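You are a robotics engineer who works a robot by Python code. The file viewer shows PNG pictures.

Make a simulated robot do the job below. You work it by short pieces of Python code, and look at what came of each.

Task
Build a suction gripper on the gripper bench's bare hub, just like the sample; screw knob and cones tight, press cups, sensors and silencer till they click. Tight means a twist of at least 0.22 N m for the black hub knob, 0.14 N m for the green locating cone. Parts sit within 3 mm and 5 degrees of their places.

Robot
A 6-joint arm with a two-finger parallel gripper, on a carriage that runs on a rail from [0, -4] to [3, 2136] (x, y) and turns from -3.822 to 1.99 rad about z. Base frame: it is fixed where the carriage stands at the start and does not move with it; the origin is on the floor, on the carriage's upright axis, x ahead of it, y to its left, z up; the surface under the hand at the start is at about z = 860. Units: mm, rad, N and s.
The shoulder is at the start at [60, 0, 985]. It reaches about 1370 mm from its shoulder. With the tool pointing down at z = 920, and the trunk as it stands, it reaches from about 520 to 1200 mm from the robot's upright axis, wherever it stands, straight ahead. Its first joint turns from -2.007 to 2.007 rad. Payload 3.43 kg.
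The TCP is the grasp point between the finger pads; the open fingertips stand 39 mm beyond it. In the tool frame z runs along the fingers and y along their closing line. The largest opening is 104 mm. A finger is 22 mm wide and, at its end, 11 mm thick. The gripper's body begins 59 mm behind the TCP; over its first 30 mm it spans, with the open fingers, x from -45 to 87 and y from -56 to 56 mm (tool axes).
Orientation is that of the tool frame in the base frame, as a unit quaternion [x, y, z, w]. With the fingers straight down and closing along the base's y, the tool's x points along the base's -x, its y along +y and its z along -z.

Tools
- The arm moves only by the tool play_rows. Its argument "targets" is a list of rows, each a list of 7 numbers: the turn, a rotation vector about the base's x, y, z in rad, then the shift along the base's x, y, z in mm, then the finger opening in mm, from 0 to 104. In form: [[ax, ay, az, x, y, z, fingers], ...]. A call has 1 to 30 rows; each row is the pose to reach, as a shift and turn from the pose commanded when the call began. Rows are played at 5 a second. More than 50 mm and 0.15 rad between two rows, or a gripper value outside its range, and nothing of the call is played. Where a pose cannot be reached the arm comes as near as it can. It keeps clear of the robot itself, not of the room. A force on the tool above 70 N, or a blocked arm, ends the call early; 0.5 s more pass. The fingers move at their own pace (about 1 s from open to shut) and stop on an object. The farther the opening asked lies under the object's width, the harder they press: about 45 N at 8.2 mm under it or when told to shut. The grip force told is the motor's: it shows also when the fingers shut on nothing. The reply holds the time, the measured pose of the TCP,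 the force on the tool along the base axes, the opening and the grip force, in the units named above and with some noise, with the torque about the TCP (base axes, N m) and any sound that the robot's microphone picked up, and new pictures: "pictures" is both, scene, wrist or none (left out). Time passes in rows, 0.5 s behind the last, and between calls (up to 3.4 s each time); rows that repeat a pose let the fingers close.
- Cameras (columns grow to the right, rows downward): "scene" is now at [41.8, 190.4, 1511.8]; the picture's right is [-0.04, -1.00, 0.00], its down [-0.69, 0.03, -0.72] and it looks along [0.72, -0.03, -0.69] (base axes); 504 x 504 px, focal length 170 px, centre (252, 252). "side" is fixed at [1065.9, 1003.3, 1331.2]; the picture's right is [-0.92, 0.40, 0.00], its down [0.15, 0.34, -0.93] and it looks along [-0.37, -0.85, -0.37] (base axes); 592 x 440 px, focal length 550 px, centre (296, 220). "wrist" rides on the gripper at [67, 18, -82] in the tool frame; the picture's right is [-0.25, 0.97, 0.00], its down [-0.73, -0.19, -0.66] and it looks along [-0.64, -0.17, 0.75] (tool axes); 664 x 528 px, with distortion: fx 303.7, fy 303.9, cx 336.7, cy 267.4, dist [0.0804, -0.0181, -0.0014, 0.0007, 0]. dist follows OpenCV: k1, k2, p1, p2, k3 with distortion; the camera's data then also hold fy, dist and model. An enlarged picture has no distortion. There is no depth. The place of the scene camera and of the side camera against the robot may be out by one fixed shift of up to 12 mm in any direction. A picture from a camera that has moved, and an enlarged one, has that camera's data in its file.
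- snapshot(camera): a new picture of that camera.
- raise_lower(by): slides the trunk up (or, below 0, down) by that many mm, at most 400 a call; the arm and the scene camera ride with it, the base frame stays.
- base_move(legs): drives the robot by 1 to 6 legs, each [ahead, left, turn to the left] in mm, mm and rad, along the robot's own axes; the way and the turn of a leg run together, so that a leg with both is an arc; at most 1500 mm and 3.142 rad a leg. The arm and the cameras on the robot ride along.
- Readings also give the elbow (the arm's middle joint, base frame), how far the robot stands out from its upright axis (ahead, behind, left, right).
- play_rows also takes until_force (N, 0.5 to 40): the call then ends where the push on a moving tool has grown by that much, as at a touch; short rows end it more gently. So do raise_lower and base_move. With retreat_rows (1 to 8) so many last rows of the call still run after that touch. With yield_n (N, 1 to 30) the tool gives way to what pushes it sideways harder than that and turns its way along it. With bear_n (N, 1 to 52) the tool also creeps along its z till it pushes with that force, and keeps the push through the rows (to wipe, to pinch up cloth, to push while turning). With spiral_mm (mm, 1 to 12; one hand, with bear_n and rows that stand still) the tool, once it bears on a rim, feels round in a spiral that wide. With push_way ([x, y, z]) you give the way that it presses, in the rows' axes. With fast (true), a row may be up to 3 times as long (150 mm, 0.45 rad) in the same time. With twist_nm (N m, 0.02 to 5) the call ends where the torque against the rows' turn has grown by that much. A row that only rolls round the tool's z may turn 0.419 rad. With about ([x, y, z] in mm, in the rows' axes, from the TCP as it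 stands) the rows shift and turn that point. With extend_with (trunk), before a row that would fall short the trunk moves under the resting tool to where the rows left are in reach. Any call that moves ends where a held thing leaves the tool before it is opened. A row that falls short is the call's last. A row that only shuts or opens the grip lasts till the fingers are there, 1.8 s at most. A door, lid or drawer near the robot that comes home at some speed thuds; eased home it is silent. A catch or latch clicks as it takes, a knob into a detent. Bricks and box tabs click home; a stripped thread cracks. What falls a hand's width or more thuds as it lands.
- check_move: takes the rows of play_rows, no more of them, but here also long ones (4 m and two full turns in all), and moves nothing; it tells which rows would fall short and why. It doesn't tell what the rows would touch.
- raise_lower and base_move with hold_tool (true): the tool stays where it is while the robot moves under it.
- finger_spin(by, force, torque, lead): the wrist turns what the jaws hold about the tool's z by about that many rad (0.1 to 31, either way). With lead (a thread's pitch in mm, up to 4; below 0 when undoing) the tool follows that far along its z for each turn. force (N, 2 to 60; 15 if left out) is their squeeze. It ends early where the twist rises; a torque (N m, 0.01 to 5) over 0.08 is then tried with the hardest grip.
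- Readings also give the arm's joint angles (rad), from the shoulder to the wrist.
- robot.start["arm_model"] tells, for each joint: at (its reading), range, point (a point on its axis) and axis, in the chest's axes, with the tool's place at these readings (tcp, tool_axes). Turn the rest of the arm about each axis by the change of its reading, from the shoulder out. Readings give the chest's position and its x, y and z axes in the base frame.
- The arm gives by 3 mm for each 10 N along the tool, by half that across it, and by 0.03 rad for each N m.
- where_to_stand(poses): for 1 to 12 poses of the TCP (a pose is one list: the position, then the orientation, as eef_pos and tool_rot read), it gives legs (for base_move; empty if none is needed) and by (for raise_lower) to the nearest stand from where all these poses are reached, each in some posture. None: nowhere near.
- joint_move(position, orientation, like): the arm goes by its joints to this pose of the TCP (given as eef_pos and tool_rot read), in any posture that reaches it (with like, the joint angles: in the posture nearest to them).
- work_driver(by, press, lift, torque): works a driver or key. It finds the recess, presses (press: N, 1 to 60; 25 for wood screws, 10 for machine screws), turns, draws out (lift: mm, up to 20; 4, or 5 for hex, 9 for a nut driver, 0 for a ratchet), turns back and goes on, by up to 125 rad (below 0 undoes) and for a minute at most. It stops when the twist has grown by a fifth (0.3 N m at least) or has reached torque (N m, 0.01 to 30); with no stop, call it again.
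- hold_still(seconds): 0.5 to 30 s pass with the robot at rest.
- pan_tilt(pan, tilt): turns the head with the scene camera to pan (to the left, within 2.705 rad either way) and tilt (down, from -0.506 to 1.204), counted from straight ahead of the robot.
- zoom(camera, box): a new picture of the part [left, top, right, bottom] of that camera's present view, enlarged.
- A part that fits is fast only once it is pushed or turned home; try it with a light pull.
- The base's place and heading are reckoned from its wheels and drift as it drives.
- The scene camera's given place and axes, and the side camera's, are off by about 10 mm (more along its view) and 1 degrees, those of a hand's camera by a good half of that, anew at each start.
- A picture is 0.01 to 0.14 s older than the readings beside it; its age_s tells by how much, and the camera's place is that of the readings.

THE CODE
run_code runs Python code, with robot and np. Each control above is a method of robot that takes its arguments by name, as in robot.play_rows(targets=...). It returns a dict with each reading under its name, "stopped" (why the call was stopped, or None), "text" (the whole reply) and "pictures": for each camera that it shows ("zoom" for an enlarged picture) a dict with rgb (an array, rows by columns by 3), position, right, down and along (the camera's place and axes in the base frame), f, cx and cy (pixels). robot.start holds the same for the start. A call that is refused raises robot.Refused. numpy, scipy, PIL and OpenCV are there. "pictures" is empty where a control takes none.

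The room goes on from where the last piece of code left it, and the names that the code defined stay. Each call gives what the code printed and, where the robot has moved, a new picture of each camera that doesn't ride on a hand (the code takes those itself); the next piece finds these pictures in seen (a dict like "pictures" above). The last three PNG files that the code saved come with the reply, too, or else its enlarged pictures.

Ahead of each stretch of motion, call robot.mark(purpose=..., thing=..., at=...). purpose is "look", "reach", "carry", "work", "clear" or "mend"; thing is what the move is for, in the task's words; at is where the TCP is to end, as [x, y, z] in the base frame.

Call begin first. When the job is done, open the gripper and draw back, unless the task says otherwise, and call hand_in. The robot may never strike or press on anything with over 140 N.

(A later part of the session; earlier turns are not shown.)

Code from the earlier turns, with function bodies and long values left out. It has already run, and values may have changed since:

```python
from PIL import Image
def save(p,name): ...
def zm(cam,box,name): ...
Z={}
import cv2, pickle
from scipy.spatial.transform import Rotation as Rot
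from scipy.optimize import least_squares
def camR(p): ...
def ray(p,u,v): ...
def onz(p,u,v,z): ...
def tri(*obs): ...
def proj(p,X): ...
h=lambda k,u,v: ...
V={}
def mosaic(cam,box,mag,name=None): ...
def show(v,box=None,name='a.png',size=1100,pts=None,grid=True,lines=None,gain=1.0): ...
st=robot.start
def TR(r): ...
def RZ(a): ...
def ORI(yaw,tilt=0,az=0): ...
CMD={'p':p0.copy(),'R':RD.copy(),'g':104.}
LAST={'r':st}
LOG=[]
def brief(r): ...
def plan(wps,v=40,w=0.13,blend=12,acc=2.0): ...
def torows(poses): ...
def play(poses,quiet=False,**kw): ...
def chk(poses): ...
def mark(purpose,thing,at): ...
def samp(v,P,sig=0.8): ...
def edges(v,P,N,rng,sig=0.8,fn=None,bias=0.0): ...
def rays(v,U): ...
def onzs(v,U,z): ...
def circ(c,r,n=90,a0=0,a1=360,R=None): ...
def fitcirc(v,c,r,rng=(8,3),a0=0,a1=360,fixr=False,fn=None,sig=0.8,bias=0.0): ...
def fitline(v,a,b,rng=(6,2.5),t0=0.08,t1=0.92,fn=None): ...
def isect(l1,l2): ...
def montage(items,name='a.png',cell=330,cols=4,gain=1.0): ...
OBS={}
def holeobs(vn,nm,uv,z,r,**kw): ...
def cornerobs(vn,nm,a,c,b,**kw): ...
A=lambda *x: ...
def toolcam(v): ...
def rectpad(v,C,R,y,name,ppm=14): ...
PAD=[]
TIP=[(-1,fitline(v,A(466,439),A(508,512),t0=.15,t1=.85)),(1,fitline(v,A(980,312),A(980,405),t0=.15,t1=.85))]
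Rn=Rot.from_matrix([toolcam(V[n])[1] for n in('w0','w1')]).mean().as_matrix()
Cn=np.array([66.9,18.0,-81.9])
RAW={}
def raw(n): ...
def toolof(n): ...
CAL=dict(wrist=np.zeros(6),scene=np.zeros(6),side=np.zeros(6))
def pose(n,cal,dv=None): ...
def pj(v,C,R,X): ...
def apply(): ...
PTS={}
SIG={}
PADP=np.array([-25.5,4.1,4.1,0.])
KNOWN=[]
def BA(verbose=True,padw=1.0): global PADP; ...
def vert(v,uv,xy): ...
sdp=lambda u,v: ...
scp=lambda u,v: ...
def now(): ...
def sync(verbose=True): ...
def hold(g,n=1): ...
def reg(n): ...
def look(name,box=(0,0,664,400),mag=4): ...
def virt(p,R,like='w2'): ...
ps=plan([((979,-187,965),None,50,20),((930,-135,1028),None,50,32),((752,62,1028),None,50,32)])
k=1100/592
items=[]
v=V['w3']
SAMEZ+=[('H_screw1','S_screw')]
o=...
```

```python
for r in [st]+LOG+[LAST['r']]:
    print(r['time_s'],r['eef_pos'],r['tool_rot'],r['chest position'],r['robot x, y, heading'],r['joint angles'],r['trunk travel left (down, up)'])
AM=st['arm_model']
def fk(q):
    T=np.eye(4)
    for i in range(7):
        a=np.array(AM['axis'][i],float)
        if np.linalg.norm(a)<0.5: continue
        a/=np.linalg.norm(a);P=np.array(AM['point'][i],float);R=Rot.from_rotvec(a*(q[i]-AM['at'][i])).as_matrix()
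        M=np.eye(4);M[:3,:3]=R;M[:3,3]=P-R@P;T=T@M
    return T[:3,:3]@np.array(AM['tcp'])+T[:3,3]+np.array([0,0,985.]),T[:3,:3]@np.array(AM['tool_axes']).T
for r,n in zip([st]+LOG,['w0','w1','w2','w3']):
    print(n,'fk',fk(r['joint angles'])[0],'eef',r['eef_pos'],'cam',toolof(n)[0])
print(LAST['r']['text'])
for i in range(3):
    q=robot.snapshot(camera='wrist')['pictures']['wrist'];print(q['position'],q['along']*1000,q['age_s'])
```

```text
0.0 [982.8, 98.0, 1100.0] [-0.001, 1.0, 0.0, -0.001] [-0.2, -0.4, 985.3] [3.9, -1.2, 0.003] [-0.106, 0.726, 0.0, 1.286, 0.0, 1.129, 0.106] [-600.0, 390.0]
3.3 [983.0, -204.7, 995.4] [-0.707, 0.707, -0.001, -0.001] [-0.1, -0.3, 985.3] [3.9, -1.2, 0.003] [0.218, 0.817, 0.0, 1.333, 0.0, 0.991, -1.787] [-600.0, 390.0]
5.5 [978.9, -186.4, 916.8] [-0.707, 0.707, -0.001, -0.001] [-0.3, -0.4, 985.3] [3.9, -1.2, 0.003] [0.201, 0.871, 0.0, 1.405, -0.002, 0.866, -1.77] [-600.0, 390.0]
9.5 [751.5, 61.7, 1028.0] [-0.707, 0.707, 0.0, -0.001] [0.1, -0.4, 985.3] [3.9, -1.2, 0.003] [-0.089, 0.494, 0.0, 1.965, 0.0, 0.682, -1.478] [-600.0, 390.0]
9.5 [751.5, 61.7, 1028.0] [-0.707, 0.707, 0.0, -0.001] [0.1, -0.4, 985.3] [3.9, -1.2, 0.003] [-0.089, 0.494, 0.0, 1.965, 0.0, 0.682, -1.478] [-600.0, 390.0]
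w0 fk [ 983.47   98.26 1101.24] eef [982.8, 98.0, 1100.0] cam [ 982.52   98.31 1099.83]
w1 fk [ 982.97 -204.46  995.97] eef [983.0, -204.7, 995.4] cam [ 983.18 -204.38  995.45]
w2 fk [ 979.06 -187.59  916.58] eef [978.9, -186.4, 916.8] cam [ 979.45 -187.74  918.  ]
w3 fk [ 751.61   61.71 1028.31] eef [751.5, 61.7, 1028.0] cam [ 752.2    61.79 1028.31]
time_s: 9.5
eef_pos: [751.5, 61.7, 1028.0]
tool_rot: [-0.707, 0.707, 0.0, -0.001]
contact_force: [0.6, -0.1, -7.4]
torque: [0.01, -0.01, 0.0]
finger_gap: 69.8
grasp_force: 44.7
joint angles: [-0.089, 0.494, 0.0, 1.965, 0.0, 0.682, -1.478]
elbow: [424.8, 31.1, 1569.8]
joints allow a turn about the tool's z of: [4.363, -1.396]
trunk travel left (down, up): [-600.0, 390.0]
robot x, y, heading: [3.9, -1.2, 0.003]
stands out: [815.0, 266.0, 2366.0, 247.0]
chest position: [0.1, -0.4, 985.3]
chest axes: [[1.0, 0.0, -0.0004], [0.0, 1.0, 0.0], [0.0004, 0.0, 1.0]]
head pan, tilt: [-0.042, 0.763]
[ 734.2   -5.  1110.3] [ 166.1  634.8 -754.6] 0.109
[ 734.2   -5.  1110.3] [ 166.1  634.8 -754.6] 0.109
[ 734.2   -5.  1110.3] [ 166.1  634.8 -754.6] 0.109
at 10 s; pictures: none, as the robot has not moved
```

```python
from scipy.sparse import lil_matrix
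DV={};VSIG={'w2':1.5}
def apply():
    for n,v in V.items():
        C,R=pose(n,CAL,DV.get(n));v['position']=C;v['right'],v['down'],v['along']=R.T.copy()
SAMEXY=[]
def BA(verbose=True,padw=1.0,only=None):
    global PADP
    cnt={}
    for a,b in OBS: cnt[b]=cnt.get(b,0)+1
    extra={a for pr in SAMEXY for a in pr}|{a[0] for a in KNOWN}
    names=sorted(b for b in cnt if cnt[b]>=2 or (b in extra and b in PTS))
    for n in V: raw(n)
    for nm in names:
        if nm not in PTS: PTS[nm]=tri(*[(V[a],*uv) for (a,b),uv in OBS.items() if b==nm])[0]
    ix={n:i for i,n in enumerate(names)}
    ob=[(a,ix[b],uv,SIG.get((a,b),0.6)) for (a,b),uv in OBS.items() if b in ix]
    vs=sorted({o[0] for o in ob});wv=[n for n in vs if V[n]['cam']=='wrist'];nw=6*len(wv)
    G={n:(np.array([k for k,o in enumerate(ob) if o[0]==n])) for n in vs}
    OI=np.array([o[1] for o in ob]);OU=np.array([o[2] for o in ob]);OS=np.array([o[3] for o in ob])
    x0=np.r_[CAL['wrist'],CAL['scene'],CAL['side'],PADP,np.concatenate([DV.get(n,np.zeros(6)) for n in wv]),np.concatenate([PTS[n] for n in names])]
    v1=V['w1'];ws=np.concatenate([np.array([.35,.35,.35,.6,.6,.6])*VSIG.get(n,1) for n in wv])
    def f(x,parts=False):
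        cal=dict(wrist=x[:6],scene=x[6:12],side=x[12:18]);z0,dz,dx,dy=x[18:22];X=x[22+nw:].reshape(-1,3)
        dv={n:x[22+6*i:28+6*i] for i,n in enumerate(wv)};r1=np.zeros((len(ob),2))
        for n in vs:
            g=G[n];r1[g]=(pj(V[n],*pose(n,cal,dv.get(n)),X[OI[g]])-OU[g])/OS[g,None]
        C=Cn+x[:3];R=Rot.from_rotvec(x[3:6]/1000).as_matrix()@Rn
        r2=(pj(v1,C,R,np.array([[j*dx,sd*(51.95+dy),z0+row*dz] for sd,row,j,uv in PAD]))-np.array([q[3] for q in PAD]))/3.0*padw
        r3=[]
        for sd,L in TIP:
            dd=[R@np.array([(q[0]-v1['cx'])/v1['f'],(q[1]-v1['cy'])/v1['f'],1]) for q in L];n=np.cross(*dd);n/=np.linalg.norm(n)
            if n[2]<0:n=-n
            r3.append((n@(np.array([0,sd*(51.95+dy+1.7),38.0])-C)+1.0)/0.6)
        r4=np.r_[x[:3]/6,x[3:6]/10,x[6:9]/15,x[9:12]/20,x[12:15]/15,x[15:18]/20,dy/0.6,x[22:22+nw]/ws]
        r5=[(X[ix[a],2]-X[ix[b],2])/0.1 for a,b in SAMEZ if a in ix and b in ix]+[(X[ix[a],k]-val)/sg for a,k,val,sg in KNOWN if a in ix]
        r5+=[(X[ix[a],k]-X[ix[b],k])/0.05 for a,b in SAMEXY if a in ix and b in ix for k in(0,1)]
        if parts: return r1,r2,r3,r5
        return np.r_[r1.ravel(),r2.ravel(),r3,r4,r5]
    o=least_squares(f,x0,loss='soft_l1',f_scale=2.0,x_scale='jac',max_nfev=25);x=o.x
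    CAL.update(wrist=x[:6],scene=x[6:12],side=x[12:18]);PADP=x[18:22]
    for i,n in enumerate(wv):DV[n]=x[22+6*i:28+6*i]
    for i,n in enumerate(names):PTS[n]=x[22+nw+3*i:25+nw+3*i]
    sd=np.sqrt(np.diag(np.linalg.pinv(o.jac.T@o.jac)))
    apply();r1,r2,r3,r5=f(x,True)
    print('wrist',x[:6],'+-',sd[:6],'\nscene',x[6:12],'\nside',x[12:18],'\npad',PADP,'pad rms px',round(3*np.sqrt((r2**2).mean())/padw,2),'tip',np.array(r3)*.6)
    for n in wv[-6:]: print(n,DV[n])
    for i,n in enumerate(names):
        if verbose or (only and n in only): print('%-10s'%n,PTS[n],'+-',sd[22+nw+3*i:25+nw+3*i],' '.join('%s:%.1f'%(a,np.linalg.norm(r1[k])*sg) for k,(a,j,uv,sg) in enumerate(ob) if j==i))
BA(False,only=['hubstud_top','dowel_top','cone1','F_big','F_small','F_s1','F_s2','F_stemB','F3_s1','F_pl1','F_pl3'])
def pnp(v,model,uvs,R0=np.eye(3),t0=None):
    f=lambda x:(proj(v,model@(Rot.from_rotvec(x[3:]).as_matrix()@R0).T+x[:3])-uvs).ravel()
    o=least_squares(f,np.r_[t0,0,0,0],loss='soft_l1');return o.x,np.abs(o.fun).max()
v=V['w3'];items=[]
for nm,a,c,b in [('pl1',(893,340),(905,499),(830,515)),('pl2',(665,550),(598,563),(450,268)),('pl3',(590,550),(442,253),(530,224)),('pl4',(765,156),(876,123),(903,480))]:
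    cornerobs('w3','F3_'+nm,A(*a),A(*c),A(*b),rng=(5,2.5))
ks=['big','small','s1','s2','pl1','pl2','pl3','pl4']
M=np.array([PTS['F_'+k]-PTS['F_big'] for k in ks]);print(M)
x,e=pnp(v,M,np.array([OBS['w3','F3_'+k] for k in ks]),t0=(752,51,999));print('frame in w3',x[:3],np.degrees(x[3:]),e)
print('shift needed',PTS['hubstud_top']-x[:3])
```

```text
wrist [ 1.16 -3.5  -3.23 -9.76 -2.65 -0.2 ] +- [0.47 0.19 1.27 1.01 1.55 1.23] 
scene [  0.55   1.79  -0.76  -3.26 -15.98  17.88] 
side [ 1.15 -5.3   1.66 -5.05  8.26 -8.19] 
pad [-27.97   4.15   4.14  -0.24] pad rms px 0.91 tip [-0.03 -0.06]
w0 [ 0.54  0.26  0.19 -0.01 -0.34  0.27]
w1 [-0.78  0.   -0.15 -0.06 -0.04  0.16]
w3 [ 0.09 -0.26 -0.04 -0.07 -0.02 -0.13]
F3_s1      [710.7  184.72 999.48] +- [0.47 0.91 1.37] w3:0.0 sd_hub:0.1
F_big      [ 979.88 -197.92  887.9 ] +- [0.43 0.44 1.3 ] w0:0.1 w1:0.1
F_pl1      [ 945.34 -163.39  887.88] +- [0.41 0.42 1.3 ] w0:0.5 w1:0.4 sd0:0.4
F_pl3      [1014.44 -232.59  887.93] +- [0.47 0.46 1.31] w0:0.2 w1:0.1 sd0:0.5
F_s1       [938.17 -63.44 888.07] +- [0.39 0.38 1.3 ] w0:0.1 w1:0.0 sd0:1.2 sc0:0.5
F_s2       [1021.89  -63.45  888.05] +- [0.42 0.37 1.3 ] w0:0.2 w1:0.3 sc0:0.4
F_small    [ 979.88 -215.88  887.9 ] +- [0.44 0.45 1.3 ] w0:0.2 w1:0.2 sd0:1.0
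F_stemB    [895.44 -63.55 928.31] +- [0.39 0.39 1.29] w0:0.5 w1:0.7 sd0:1.0 sc0:0.3
cone1      [952.02  50.36 918.7 ] +- [0.42 0.33 1.32] w0:0.1 sd0:0.3 sc0:0.5 w3:0.1
dowel_top  [675.82  63.32 946.52] +- [0.56 0.55 1.51] sc_right:0.2 sd_far2:0.7 w3:0.0
hubstud_top [675.87  81.13 972.91] +- [0.54 0.57 1.4 ] sc_right:0.5 sd_far2:0.6 w3:0.0 sd_hub:0.2
[[  0.     0.     0.  ]
 [  0.   -17.96   0.  ]
 [-41.72 134.49   0.18]
 [ 42.   134.47   0.15]
 [-34.54  34.53  -0.01]
 [ 34.56  34.5   -0.02]
 [ 34.56 -34.67   0.03]
 [-34.51 -34.71   0.  ]]
frame in w3 [752.49  50.03 999.17] [0.07 0.13 0.01] 0.8574889074452585
shift needed [-76.62  31.1  -26.26]
at 10 s; pictures: none, as the robot has not moved
```

```python
T=CMD['p']+np.array([-76.6,31.1,0]);print(T)
mark('carry','gripper frame',(T[0],T[1],969))
r=play(plan([((T[0]+6,T[1]-2.4,1027),None,50,25),((T[0],T[1],1019),None,50,10)]))
p,R=now();p3,R3=toolof('w3');print('moved',p-p3)
z=zm('side',[250,190,325,250],'a.png')
```

```text
[ 675.4   93.1 1028. ]
t 11.1 pos [ 677.1   93.4 1018.5] cmd [ 675.4   93.1 1019. ] rot err [-1.4  1.4  0. ] F [0.3, 0.0, -7.5] T [0.01, -0.03, 0.02] gap 69.8 grip 44.2 q [-0.15, 0.433, 0.0, 2.126, 0.0, 0.585, -1.417]  
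   | joints allow a turn about the tool's z of: [4.363, -1.571]
moved [-74.94  31.09  -9.59]
at 11 s; pictures: scene, side, a.png
```

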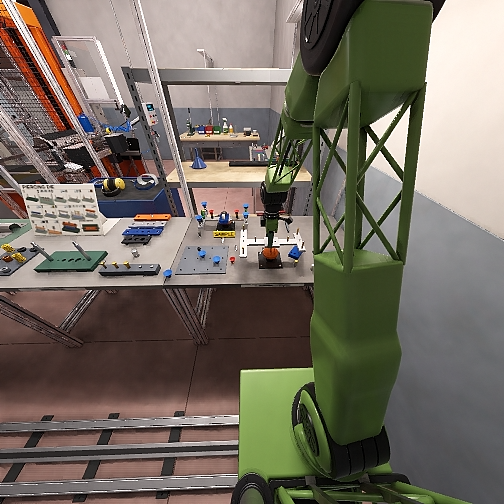

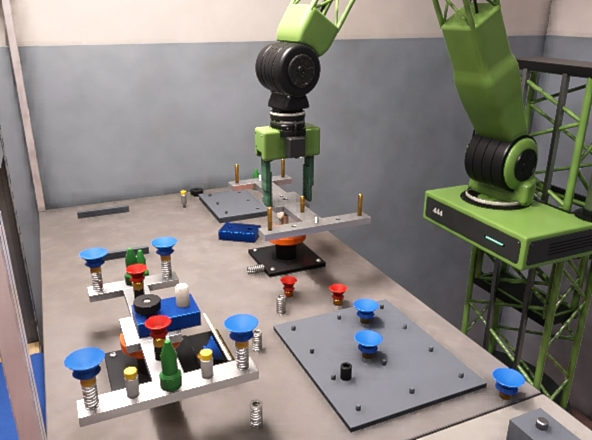

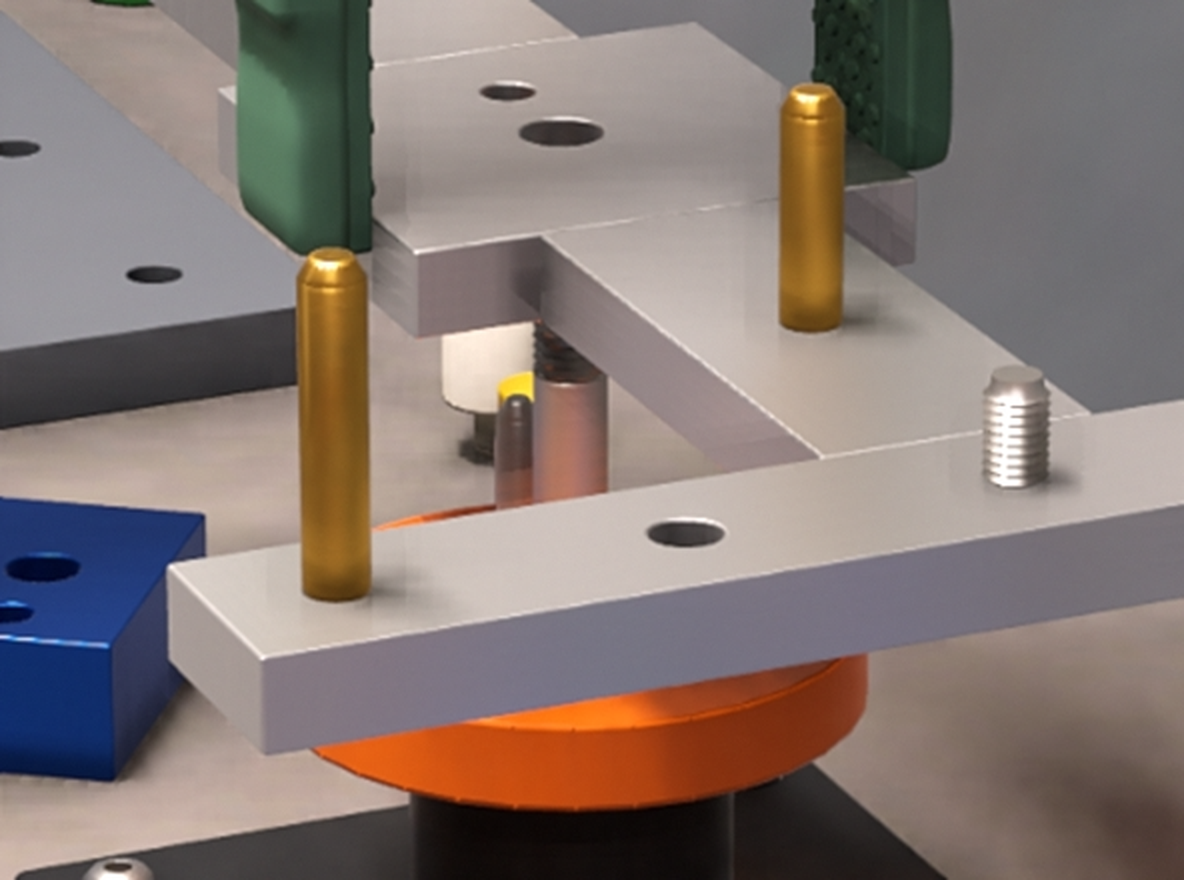

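```python
def line(p1,n,R1=None,g=None):
    p0=CMD['p'];p1=np.array(p1,float);g=CMD['g'] if g is None else g
    R1=CMD['R'] if R1 is None else R1;rv=Rot.from_matrix(R1@CMD['R'].T).as_rotvec()
    return [(p0+(p1-p0)*(i+1)/n,Rot.from_rotvec(rv*(i+1)/n).as_matrix()@CMD['R'],g) for i in range(n)]
ps=[(np.array([674.4,93.0,1017.]),CMD['R'],50)]+[(np.array([674.4,93.0,z]),CMD['R'],50) for z in (1014.5,1012,1009.5,1007)]
r=play(ps,until_force=6)
p,R=now();print('moved',p-p3)
z=zm('side',[250,190,325,250],'a.png')
```

```text
t 12.4 pos [ 674.9   94.4 1008.6] cmd [ 674.4   93.  1007. ] rot err [-2.8  0.   0. ] F [0.0, -0.2, -7.0] T [-0.03, 0.0, 0.01] gap 69.8 grip 44.7 q [-0.152, 0.445, 0.0, 2.136, 0.0, 0.56, -1.417]  
   | joints allow a turn about the tool's z of: [4.363, -1.571]
moved [-76.77  33.01 -20.28]
at 12 s; pictures: scene, side, a.png
```

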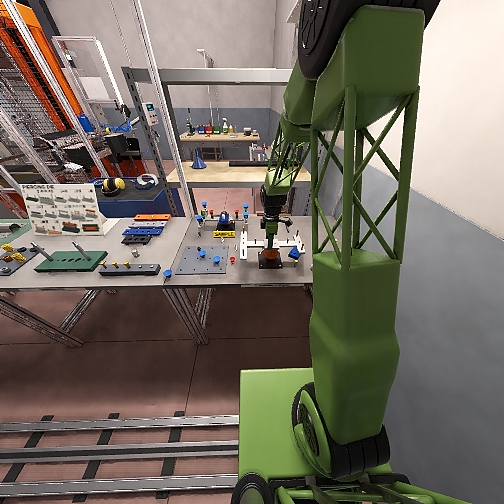

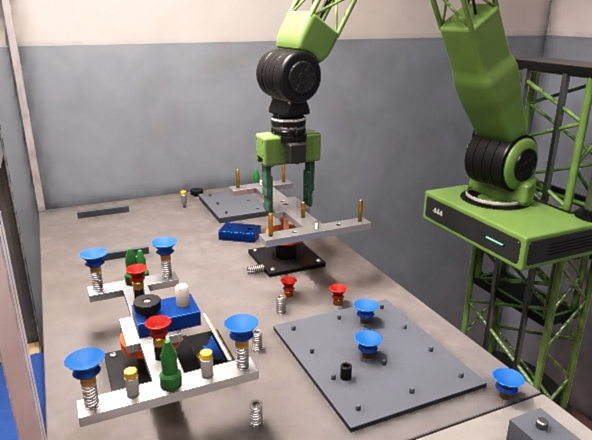

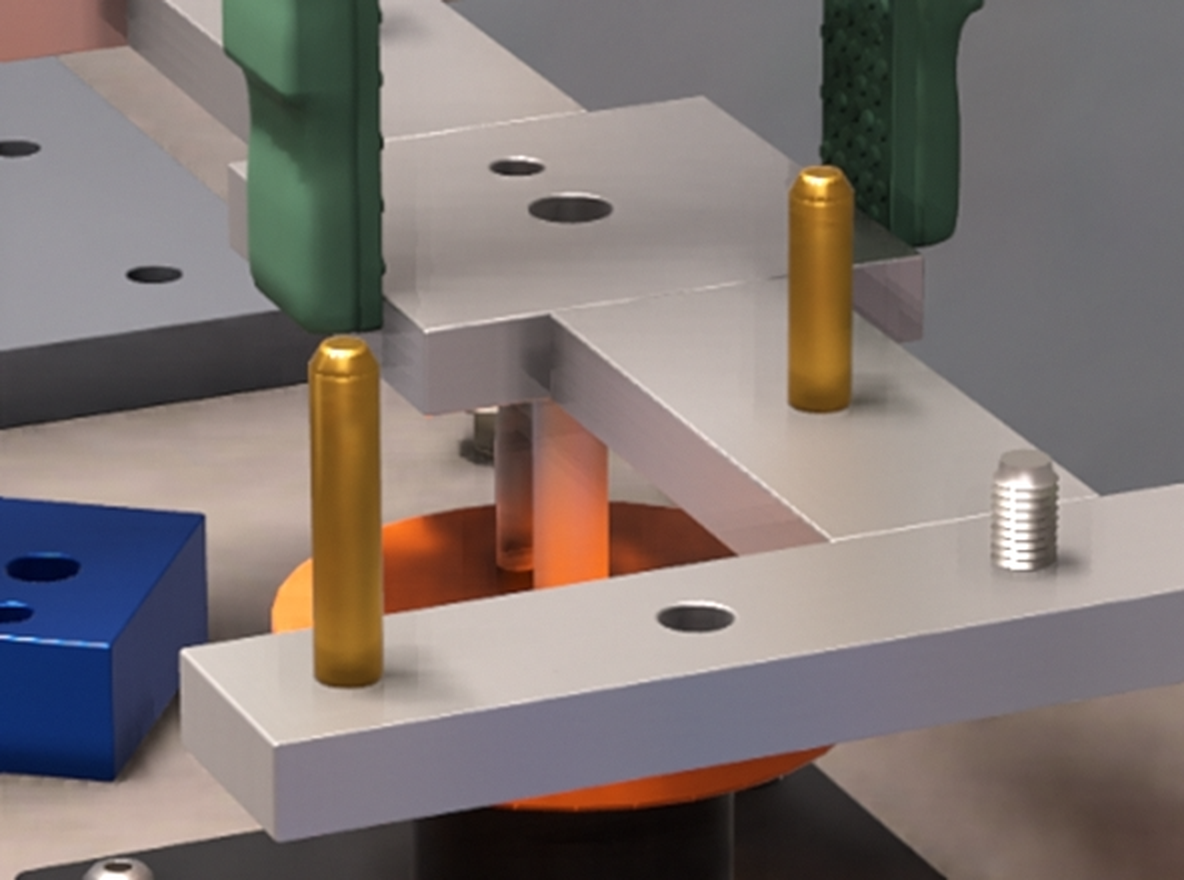

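```python
look('w4',(250,90,420,230),4);show('w4',name='a.png',size=1000,lines=[proj(V['w4'],circ(PTS['hubstud_top'],4))])
```

```text
w4 tool [ 675.44   94.8  1008.03] -cmd [1.04 1.8  1.03] rot mrad [-1.02  0.39 -1.  ]
at 12 s; pictures: a.png
```

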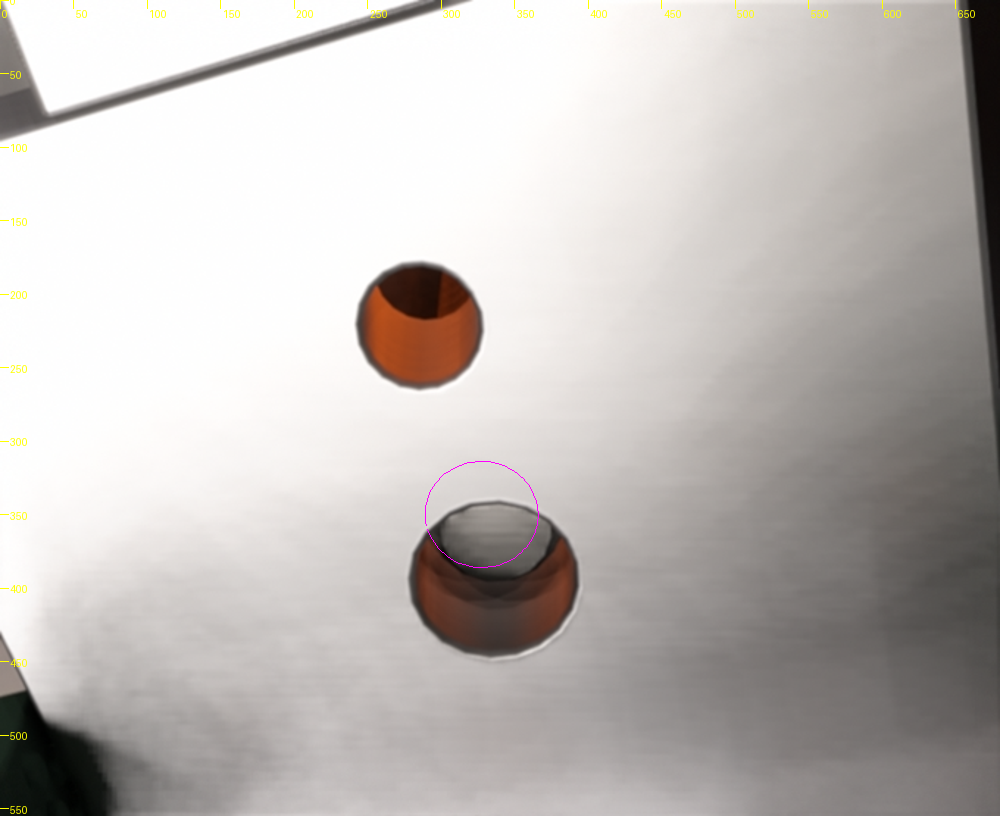

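```python
ps=[(np.array([674.6,93.8,z]),CMD['R'],50) for z in list(np.arange(1003,973,-4.5))+[972,970,968,966,964,962]]
r=play(ps,until_force=9)
print(now()[0])
z=zm('side',[250,190,325,250],'a.png')
```

```text
t 13.9 pos [676.3  94.3 997.1] cmd [676.3  94.3 997.1] rot err [0. 0. 0.] F [0.3, 0.6, -7.0] T [0.0, -0.01, -0.02] gap 69.8 grip 44.5 q [-0.154, 0.459, 0.0, 2.147, -0.007, 0.536, -1.408] STOP stopped in row 5: the force on the tool changed by as much as was asked; the commanded pose now lies on the row's line, as far along as the tool got
   | joints allow a turn about the tool's z of: [4.363, -1.571]
   | stopped in row 5: the force on the tool changed by as much as was asked; the commanded pose now lies on the row's line, as far along as the tool got
[676.01  93.71 997.21]
at 14 s; pictures: scene, side, a.png
```

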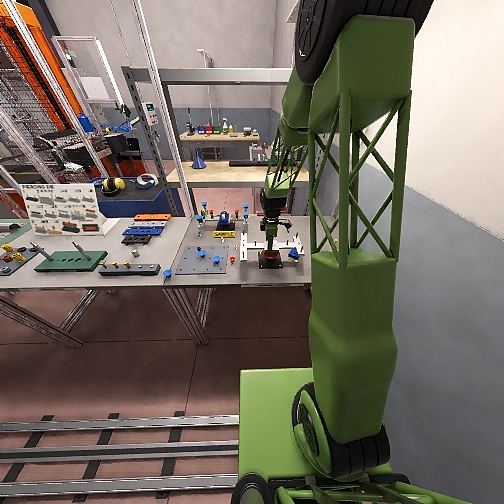

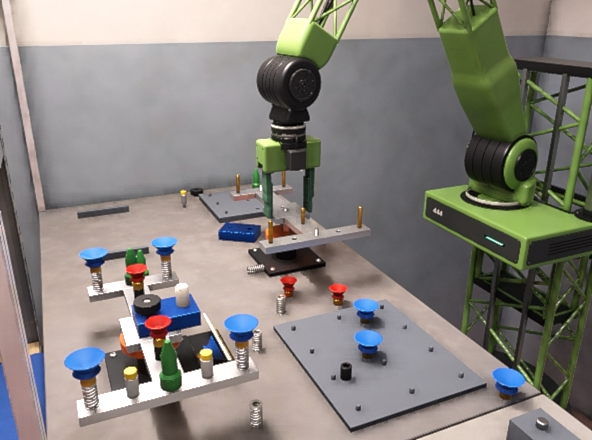

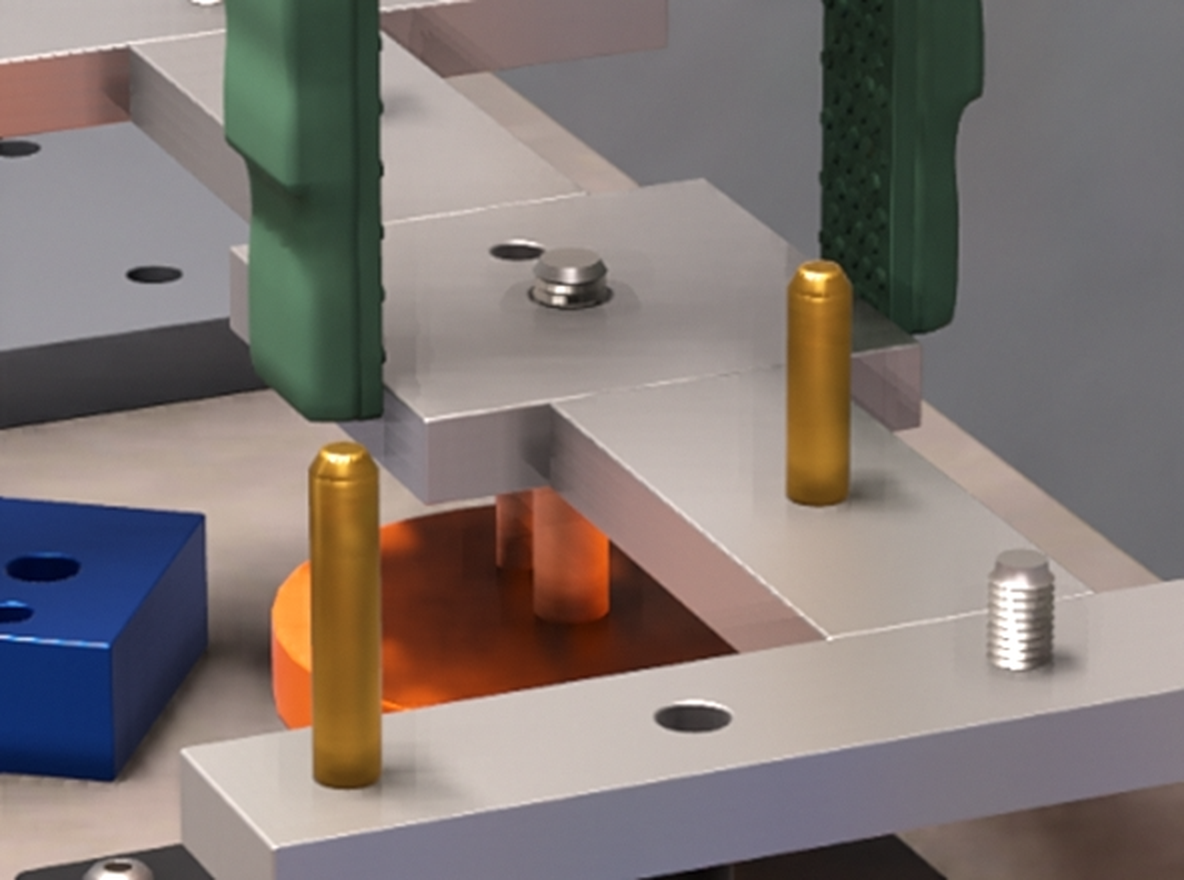

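```python
import re
def play(poses,quiet=False,**kw):
    while poses:
        part,poses=poses[:30],poses[30:]
        r=robot.play_rows(targets=torows(part),**kw);LAST['r']=r;LOG.append({k:v for k,v in r.items() if k!='pictures'})
        if r['stopped']:
            p,R=TR(r);m=re.search(r'row (\d+)',r['stopped'])
            if m and "row's line" in r['stopped'] and 'bear_n' not in kw and 'yield_n' not in kw:
                i=int(m.group(1))-1;a=CMD['p'] if i==0 else part[i-1][0];b=part[i][0];d=b-a
                CMD['p']=a+d*((p-a)@d)/(d@d) if d@d>1e-6 else b.copy();CMD['R']=part[i][1].copy();CMD['g']=part[i][2]
            else:
                CMD['p'],CMD['R']=p,R;CMD['g']=part[-1][2]
            brief(r);return r
        CMD['p'],CMD['R'],CMD['g']=part[-1][0].copy(),part[-1][1].copy(),part[-1][2]
    if not quiet: brief(r)
    return r
CMD['p']=np.array([674.6,93.8,997.1]);CMD['R']=ORI(90)
ps=[(np.array([675.6,94.1,z]),CMD['R'],50) for z in [994,991,988,985,982,979,976,973,971,969,967,965,963,961]]
r=play(ps,until_force=15)
print(now()[0])
z=zm('side',[250,190,325,250],'a.png')
```

```text
t 17.5 pos [676.1  93.2 963.9] cmd [675.6  94.1 963.9] rot err [ 2.8 -0.  -4.2] F [-2.3, 1.3, -5.7] T [-0.03, 0.05, 0.03] gap 69.8 grip 45.6 q [-0.15, 0.503, 0.0, 2.169, 0.009, 0.468, -1.424] STOP stopped in row 14: the force on the tool changed by as much as was asked; the commanded pose now lies on the row's line, as far along as the tool got
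   | joints allow a turn about the tool's z of: [4.363, -1.571]
   | stopped in row 14: the force on the tool changed by as much as was asked; the commanded pose now lies on the row's line, as far along as the tool got
[676.51  93.18 962.53]
at 18 s; pictures: scene, side, a.png
```

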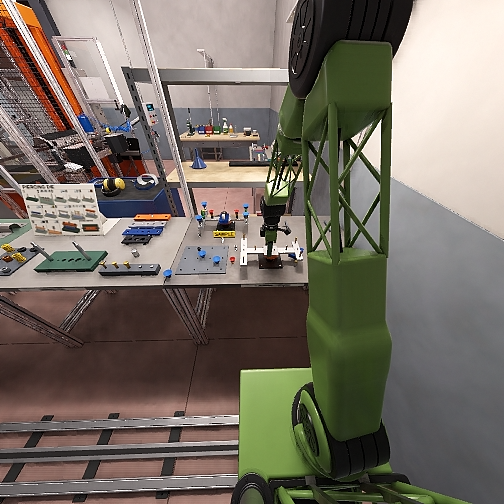

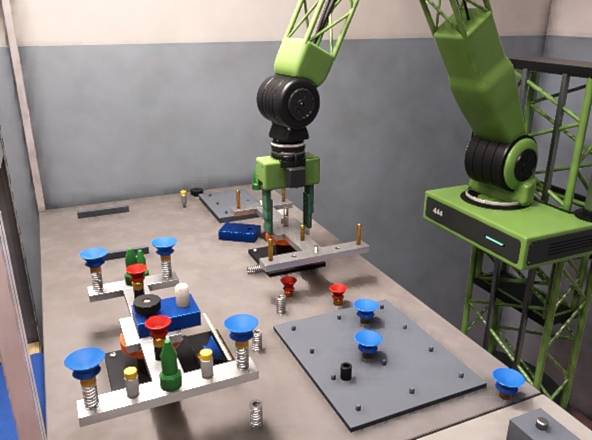

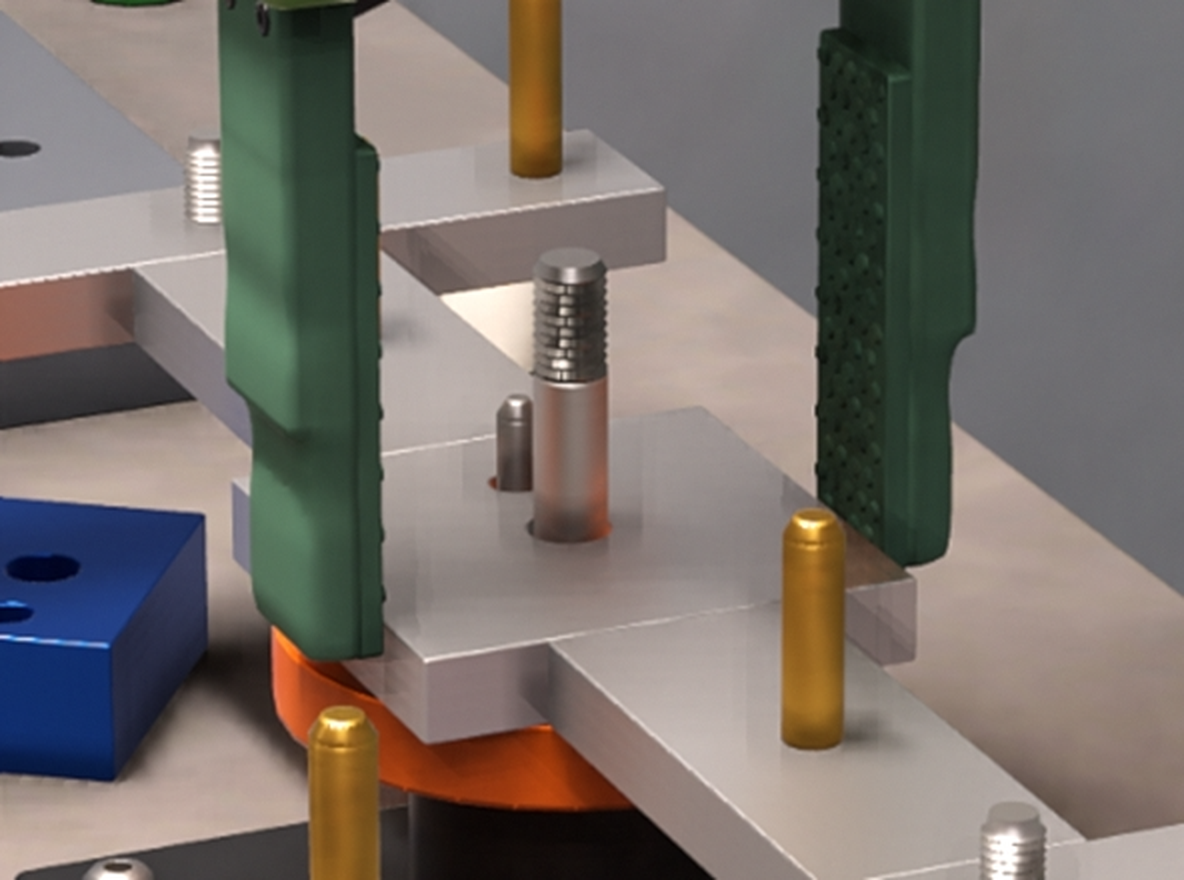

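```python
def fz(cam,box,name,mag=None):
    RAW.pop(name,None)
    if mag: v=mosaic(cam,box,mag,name)
    else:
        v=robot.zoom(camera=cam,box=box)['pictures']['zoom'];v['cam']=cam;V[name]=v
    return reg(name)
v=V['sd_far2']
for nm,a,b in [('c1',(344,481),(346,541)),('c2',(590,500),(592,561)),('c3',(634,441),(634,497))]:
    B=onz(v,b[0]/2,b[1]/2,862.5);print(nm,B,vert(v,(a[0]/2,a[1]/2),B))
for nm,uv in dict(c0=(397,422),c1=(344,481),c2=(590,500),c3=(634,441),sil=(418,453),big=(558,464),small=(542,485)).items(): print(nm,onz(v,uv[0]/2,uv[1]/2,882.5))
for nm,uv in dict(silencer=(765,412),knob=(197,243),cone2=(602,196),sensfar=(113,319),springL0=(545,775),springL1=(648,760)).items(): print(nm,onz(v,uv[0]/2,uv[1]/2,862.5))
for n in('sensor_near','sensor_far','red1_top','red2_top','spring3_top','cone2_tip'):print(n,PTS[n])
fz('scene',[225,215,309,299],'sc1');show('sc1',name='a.png')
fz('side',[205,190,325,280],'sd1');show('sd1',name='b.png')
look('w5');show('w5',name='c.png',size=1400)
```

```text
c1 [770.94 -67.62 862.5 ] (np.float64(883.2091661838786), np.float64(0.2994794768286419))
c2 [704.34 -21.42 862.5 ] (np.float64(883.3729797786074), np.float64(0.18060648623848363))
c3 [673.5 -65.5 862.5] (np.float64(882.3308455786971), np.float64(0.3430162120832059))
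c0 [ 739.31 -111.93  882.5 ]
c1 [770.19 -69.22 882.5 ]
c2 [703.8  -23.46 882.5 ]
c3 [673.33 -64.99 882.5 ]
sil [741.32 -82.81 882.5 ]
big [702.88 -55.9  882.5 ]
small [713.52 -41.14 882.5 ]
silencer [ 604.24 -119.75  862.5 ]
knob [ 739.07 -377.68  862.5 ]
cone2 [ 571.75 -371.53  862.5 ]
sensfar [ 790.08 -303.53  862.5 ]
springL0 [767.71 113.64 862.5 ]
springL1 [738.09 116.36 862.5 ]
sensor_near [629.64 -43.61 904.25]
sensor_far [ 789.1  -305.08  904.25]
red1_top [729.05 215.67 893.08]
red2_top [663.9  276.41 893.08]
spring3_top [763.39 263.44 890.76]
cone2_tip [ 570.26 -375.51  918.69]
w5 tool [676.51  93.18 962.53] -cmd [ 0.91 -0.92 -1.37] rot mrad [ 1.55 -1.63 -2.6 ]
at 18 s; pictures: a.png, b.png, c.png
```

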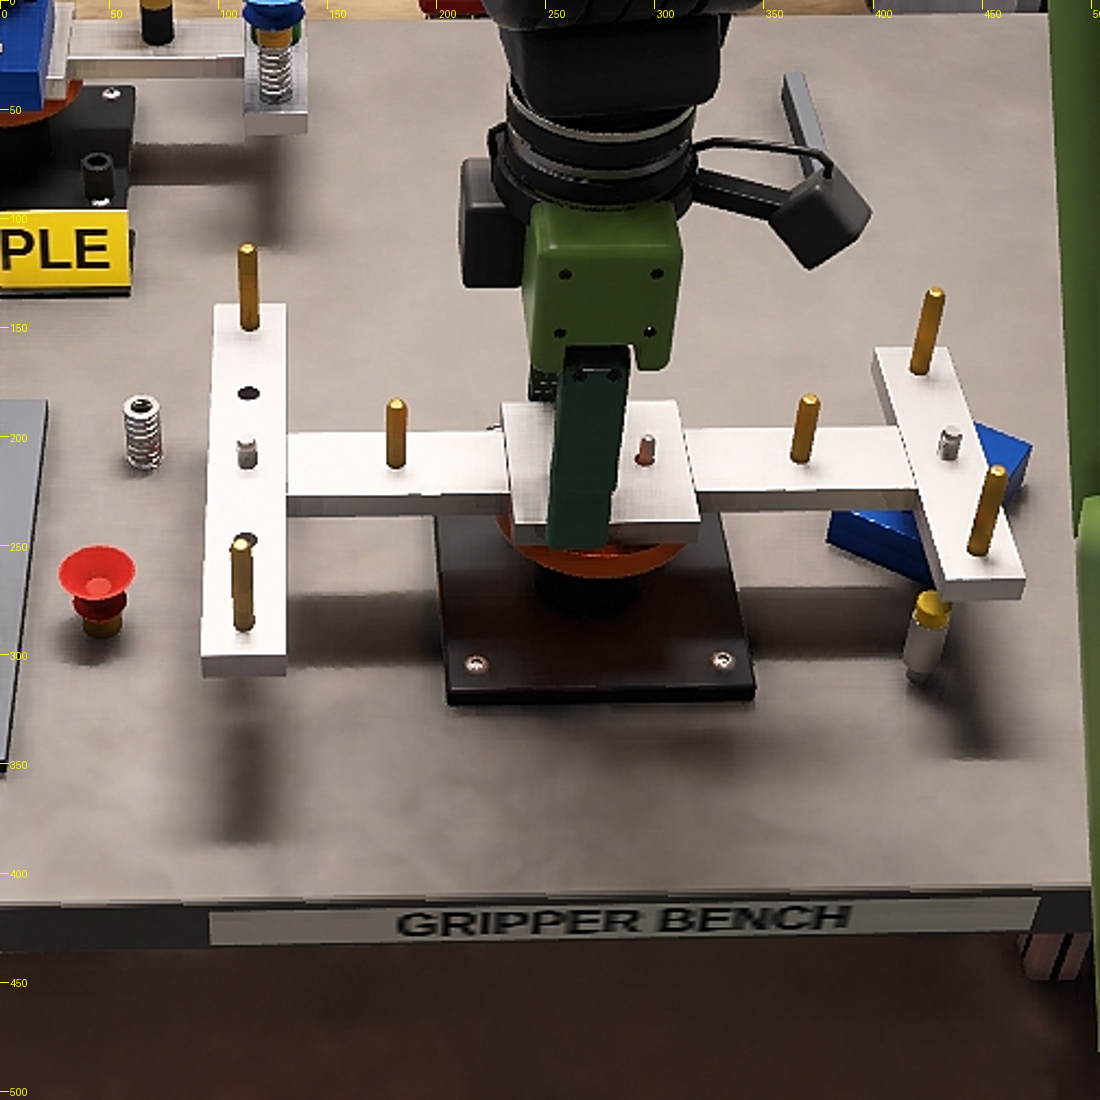

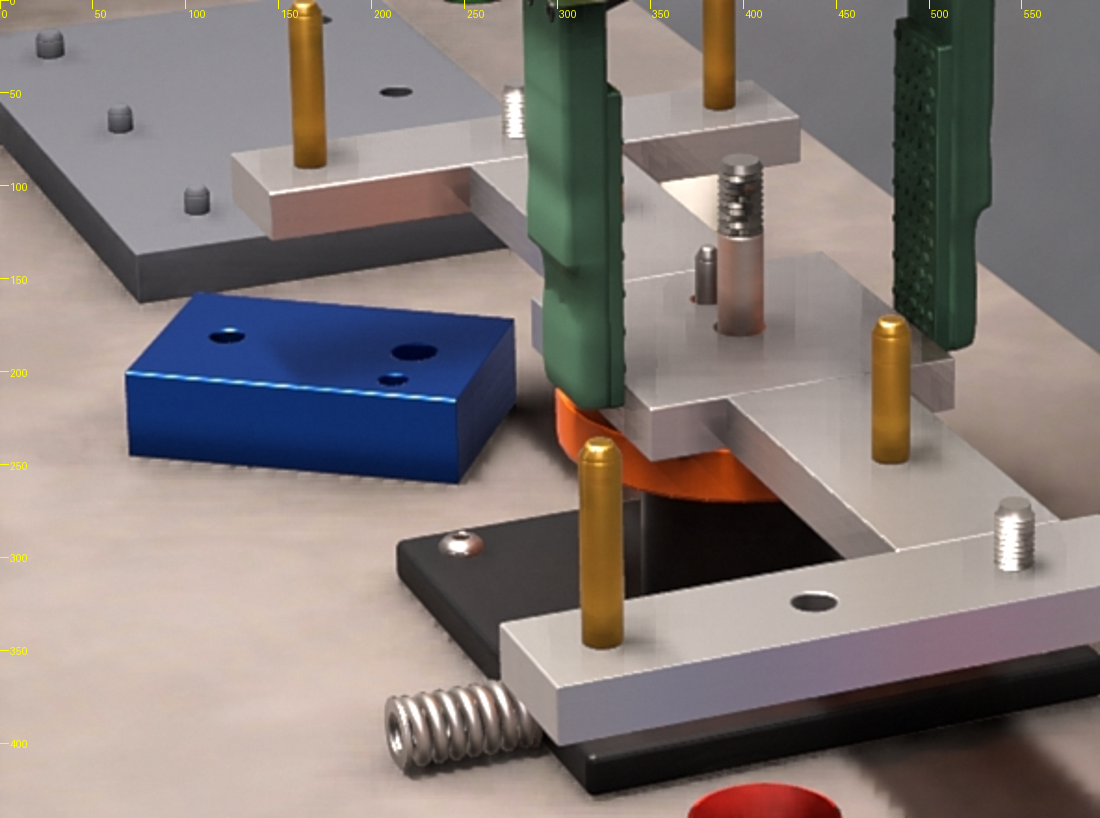

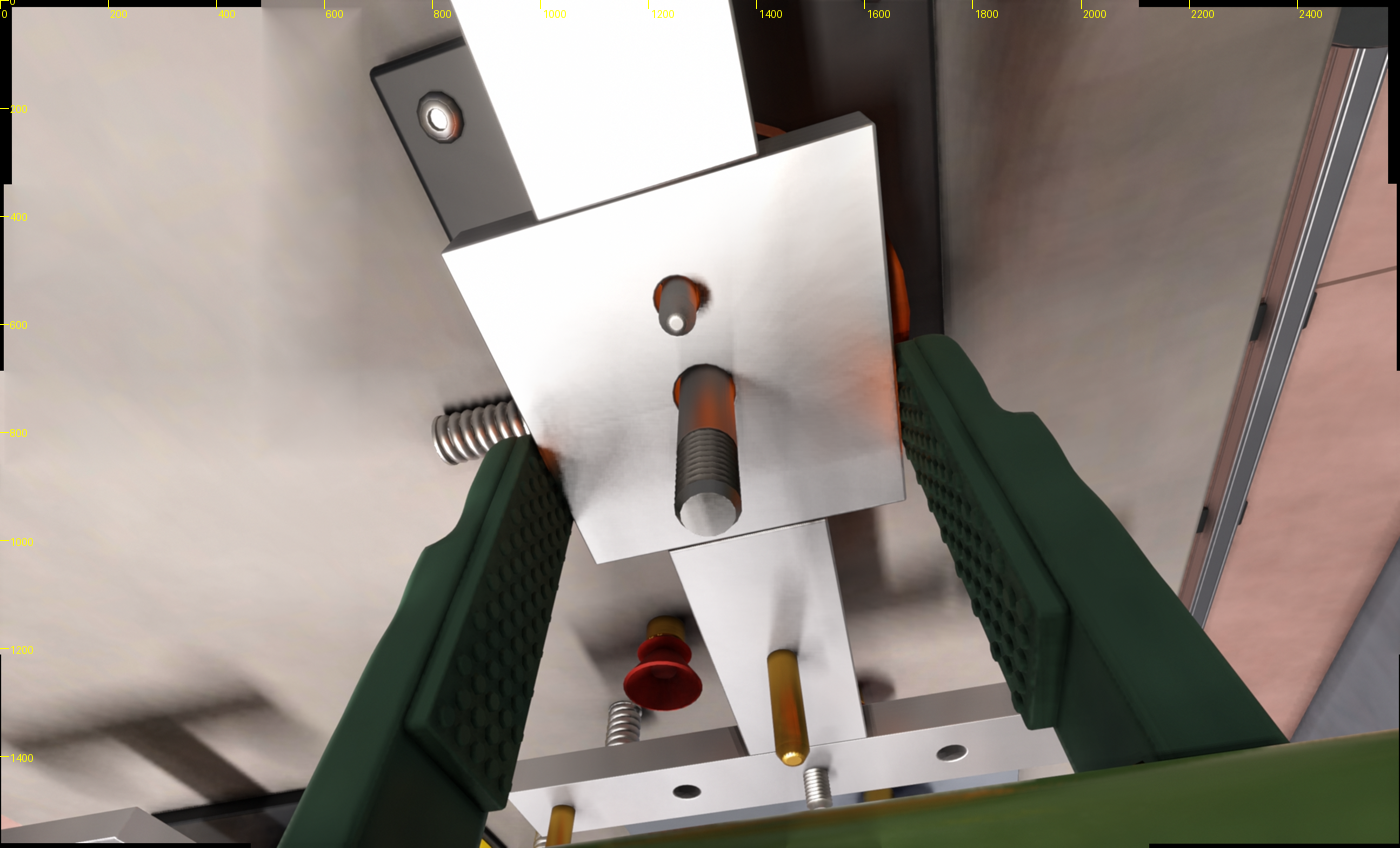

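```python
def boxpts(lo,hi,st=3.5):
    ax=[np.linspace(a,b,max(2,int(np.ceil((b-a)/st))+1)) for a,b in zip(lo,hi)]
    P=np.stack(np.meshgrid(*ax,indexing='ij'),-1).reshape(-1,3)
    return P[(np.isclose(P,lo)|np.isclose(P,hi)).any(1)]
def cylpts(c,r,z0,z1,st=5):
    a=np.linspace(0,2*np.pi,max(8,int(2*np.pi*r/st)),endpoint=False);zs=np.linspace(z0,z1,max(2,int((z1-z0)/st)+1))
    return np.array([[c[0]+r*np.cos(t),c[1]+r*np.sin(t),z] for z in zs for t in a])
def sphpts(c,r,n=250):
    i=np.arange(n)+.5;ph=np.arccos(1-2*i/n);th=np.pi*(1+5**.5)*i
    return np.array(c)+r*np.c_[np.cos(th)*np.sin(ph),np.sin(th)*np.sin(ph),np.cos(ph)]
BODY={'body':boxpts((-24,-56,-115),(24,56,-59)),'box':boxpts((-45,-22,-110),(-24,22,-66)),'cam':np.r_[sphpts((74,20,-91),18),np.linspace((25,5,-112),(70,20,-95),12),np.linspace((30,5,-130),(75,20,-120),12)],'wrist':np.r_[cylpts((0,0),35,-185,-115),sphpts((0,0,-215),58,400)]}
def gpts(g):
    f=np.r_[boxpts((-11,g/2,12),(11,g/2+11,39),2.7),boxpts((-11,g/2,-50),(11,g/2+17,12)),boxpts((-9,0,-59),(9,g/2+17,-50))]
    return dict(BODY,fing=np.r_[f,f*np.array([1,-1,1])])
p5,R5=toolof('w5');G=np.concatenate(list(gpts(70).values()))@R5.T+p5
def overlay(vn,P,name,size=1000):
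    v=V[vn];im=v['rgb'].copy();k=size/im.shape[1];im=cv2.resize(im,None,fx=k,fy=k,interpolation=cv2.INTER_CUBIC)
    for u,w in proj(v,P)*k:
        if 0<=u<im.shape[1] and 0<=w<im.shape[0]: im[int(w),int(u)]=(255,0,255)
    Image.fromarray(im).save(name)
overlay('sc1',G,'a.png');fz('side',[200,50,380,260],'sd2');overlay('sd2',G,'b.png',800)
v=V['sc1'];k=1100/504
for nm,uv,z in [('sA',(247,246),974),('sB',(240,542),974),('sC',(936,291),974),('sD',(998,469),974),('rL',(397,403),964),('rR',(810,398),964),('stL',(246,441),947),('stR',(953,431),947),('x1',(874,348),934),('x2',(947,347),934),('x3',(1025,576),934),('x4',(944,579),934),('l1',(215,305),934),('l2',(285,304),934),('l3',(285,655),934),('l4',(201,657),934),('hb1',(447,693),869),('hb2',(755,688),869),('edge',(550,895),862.5)]:
    print(nm,onz(v,uv[0]/k,uv[1]/k,z))
```

```text
sA [763.23 215.99 974.  ]
sB [593.76 216.55 974.  ]
sC [728.47 -53.44 974.  ]
sD [625.32 -53.36 974.  ]
rL [677.48 159.11 964.  ]
rR [677.11   3.55 964.  ]
stL [676.33 216.22 947.  ]
stR [676.4  -53.58 947.  ]
x1 [742.55 -38.33 934.  ]
x2 [742.57 -68.24 934.  ]
x3 [610.98 -67.86 934.  ]
x4 [610.08 -37.98 934.  ]
l1 [776.33 230.63 934.  ]
l2 [776.4  201.51 934.  ]
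l3 [577.64 201.82 934.  ]
l4 [577.32 231.28 934.  ]
hb1 [616.72 140.7  869.  ]
hb2 [616.73  21.88 869.  ]
edge [525.53 108.72 862.5 ]
at 18 s; pictures: a.png, b.png
```

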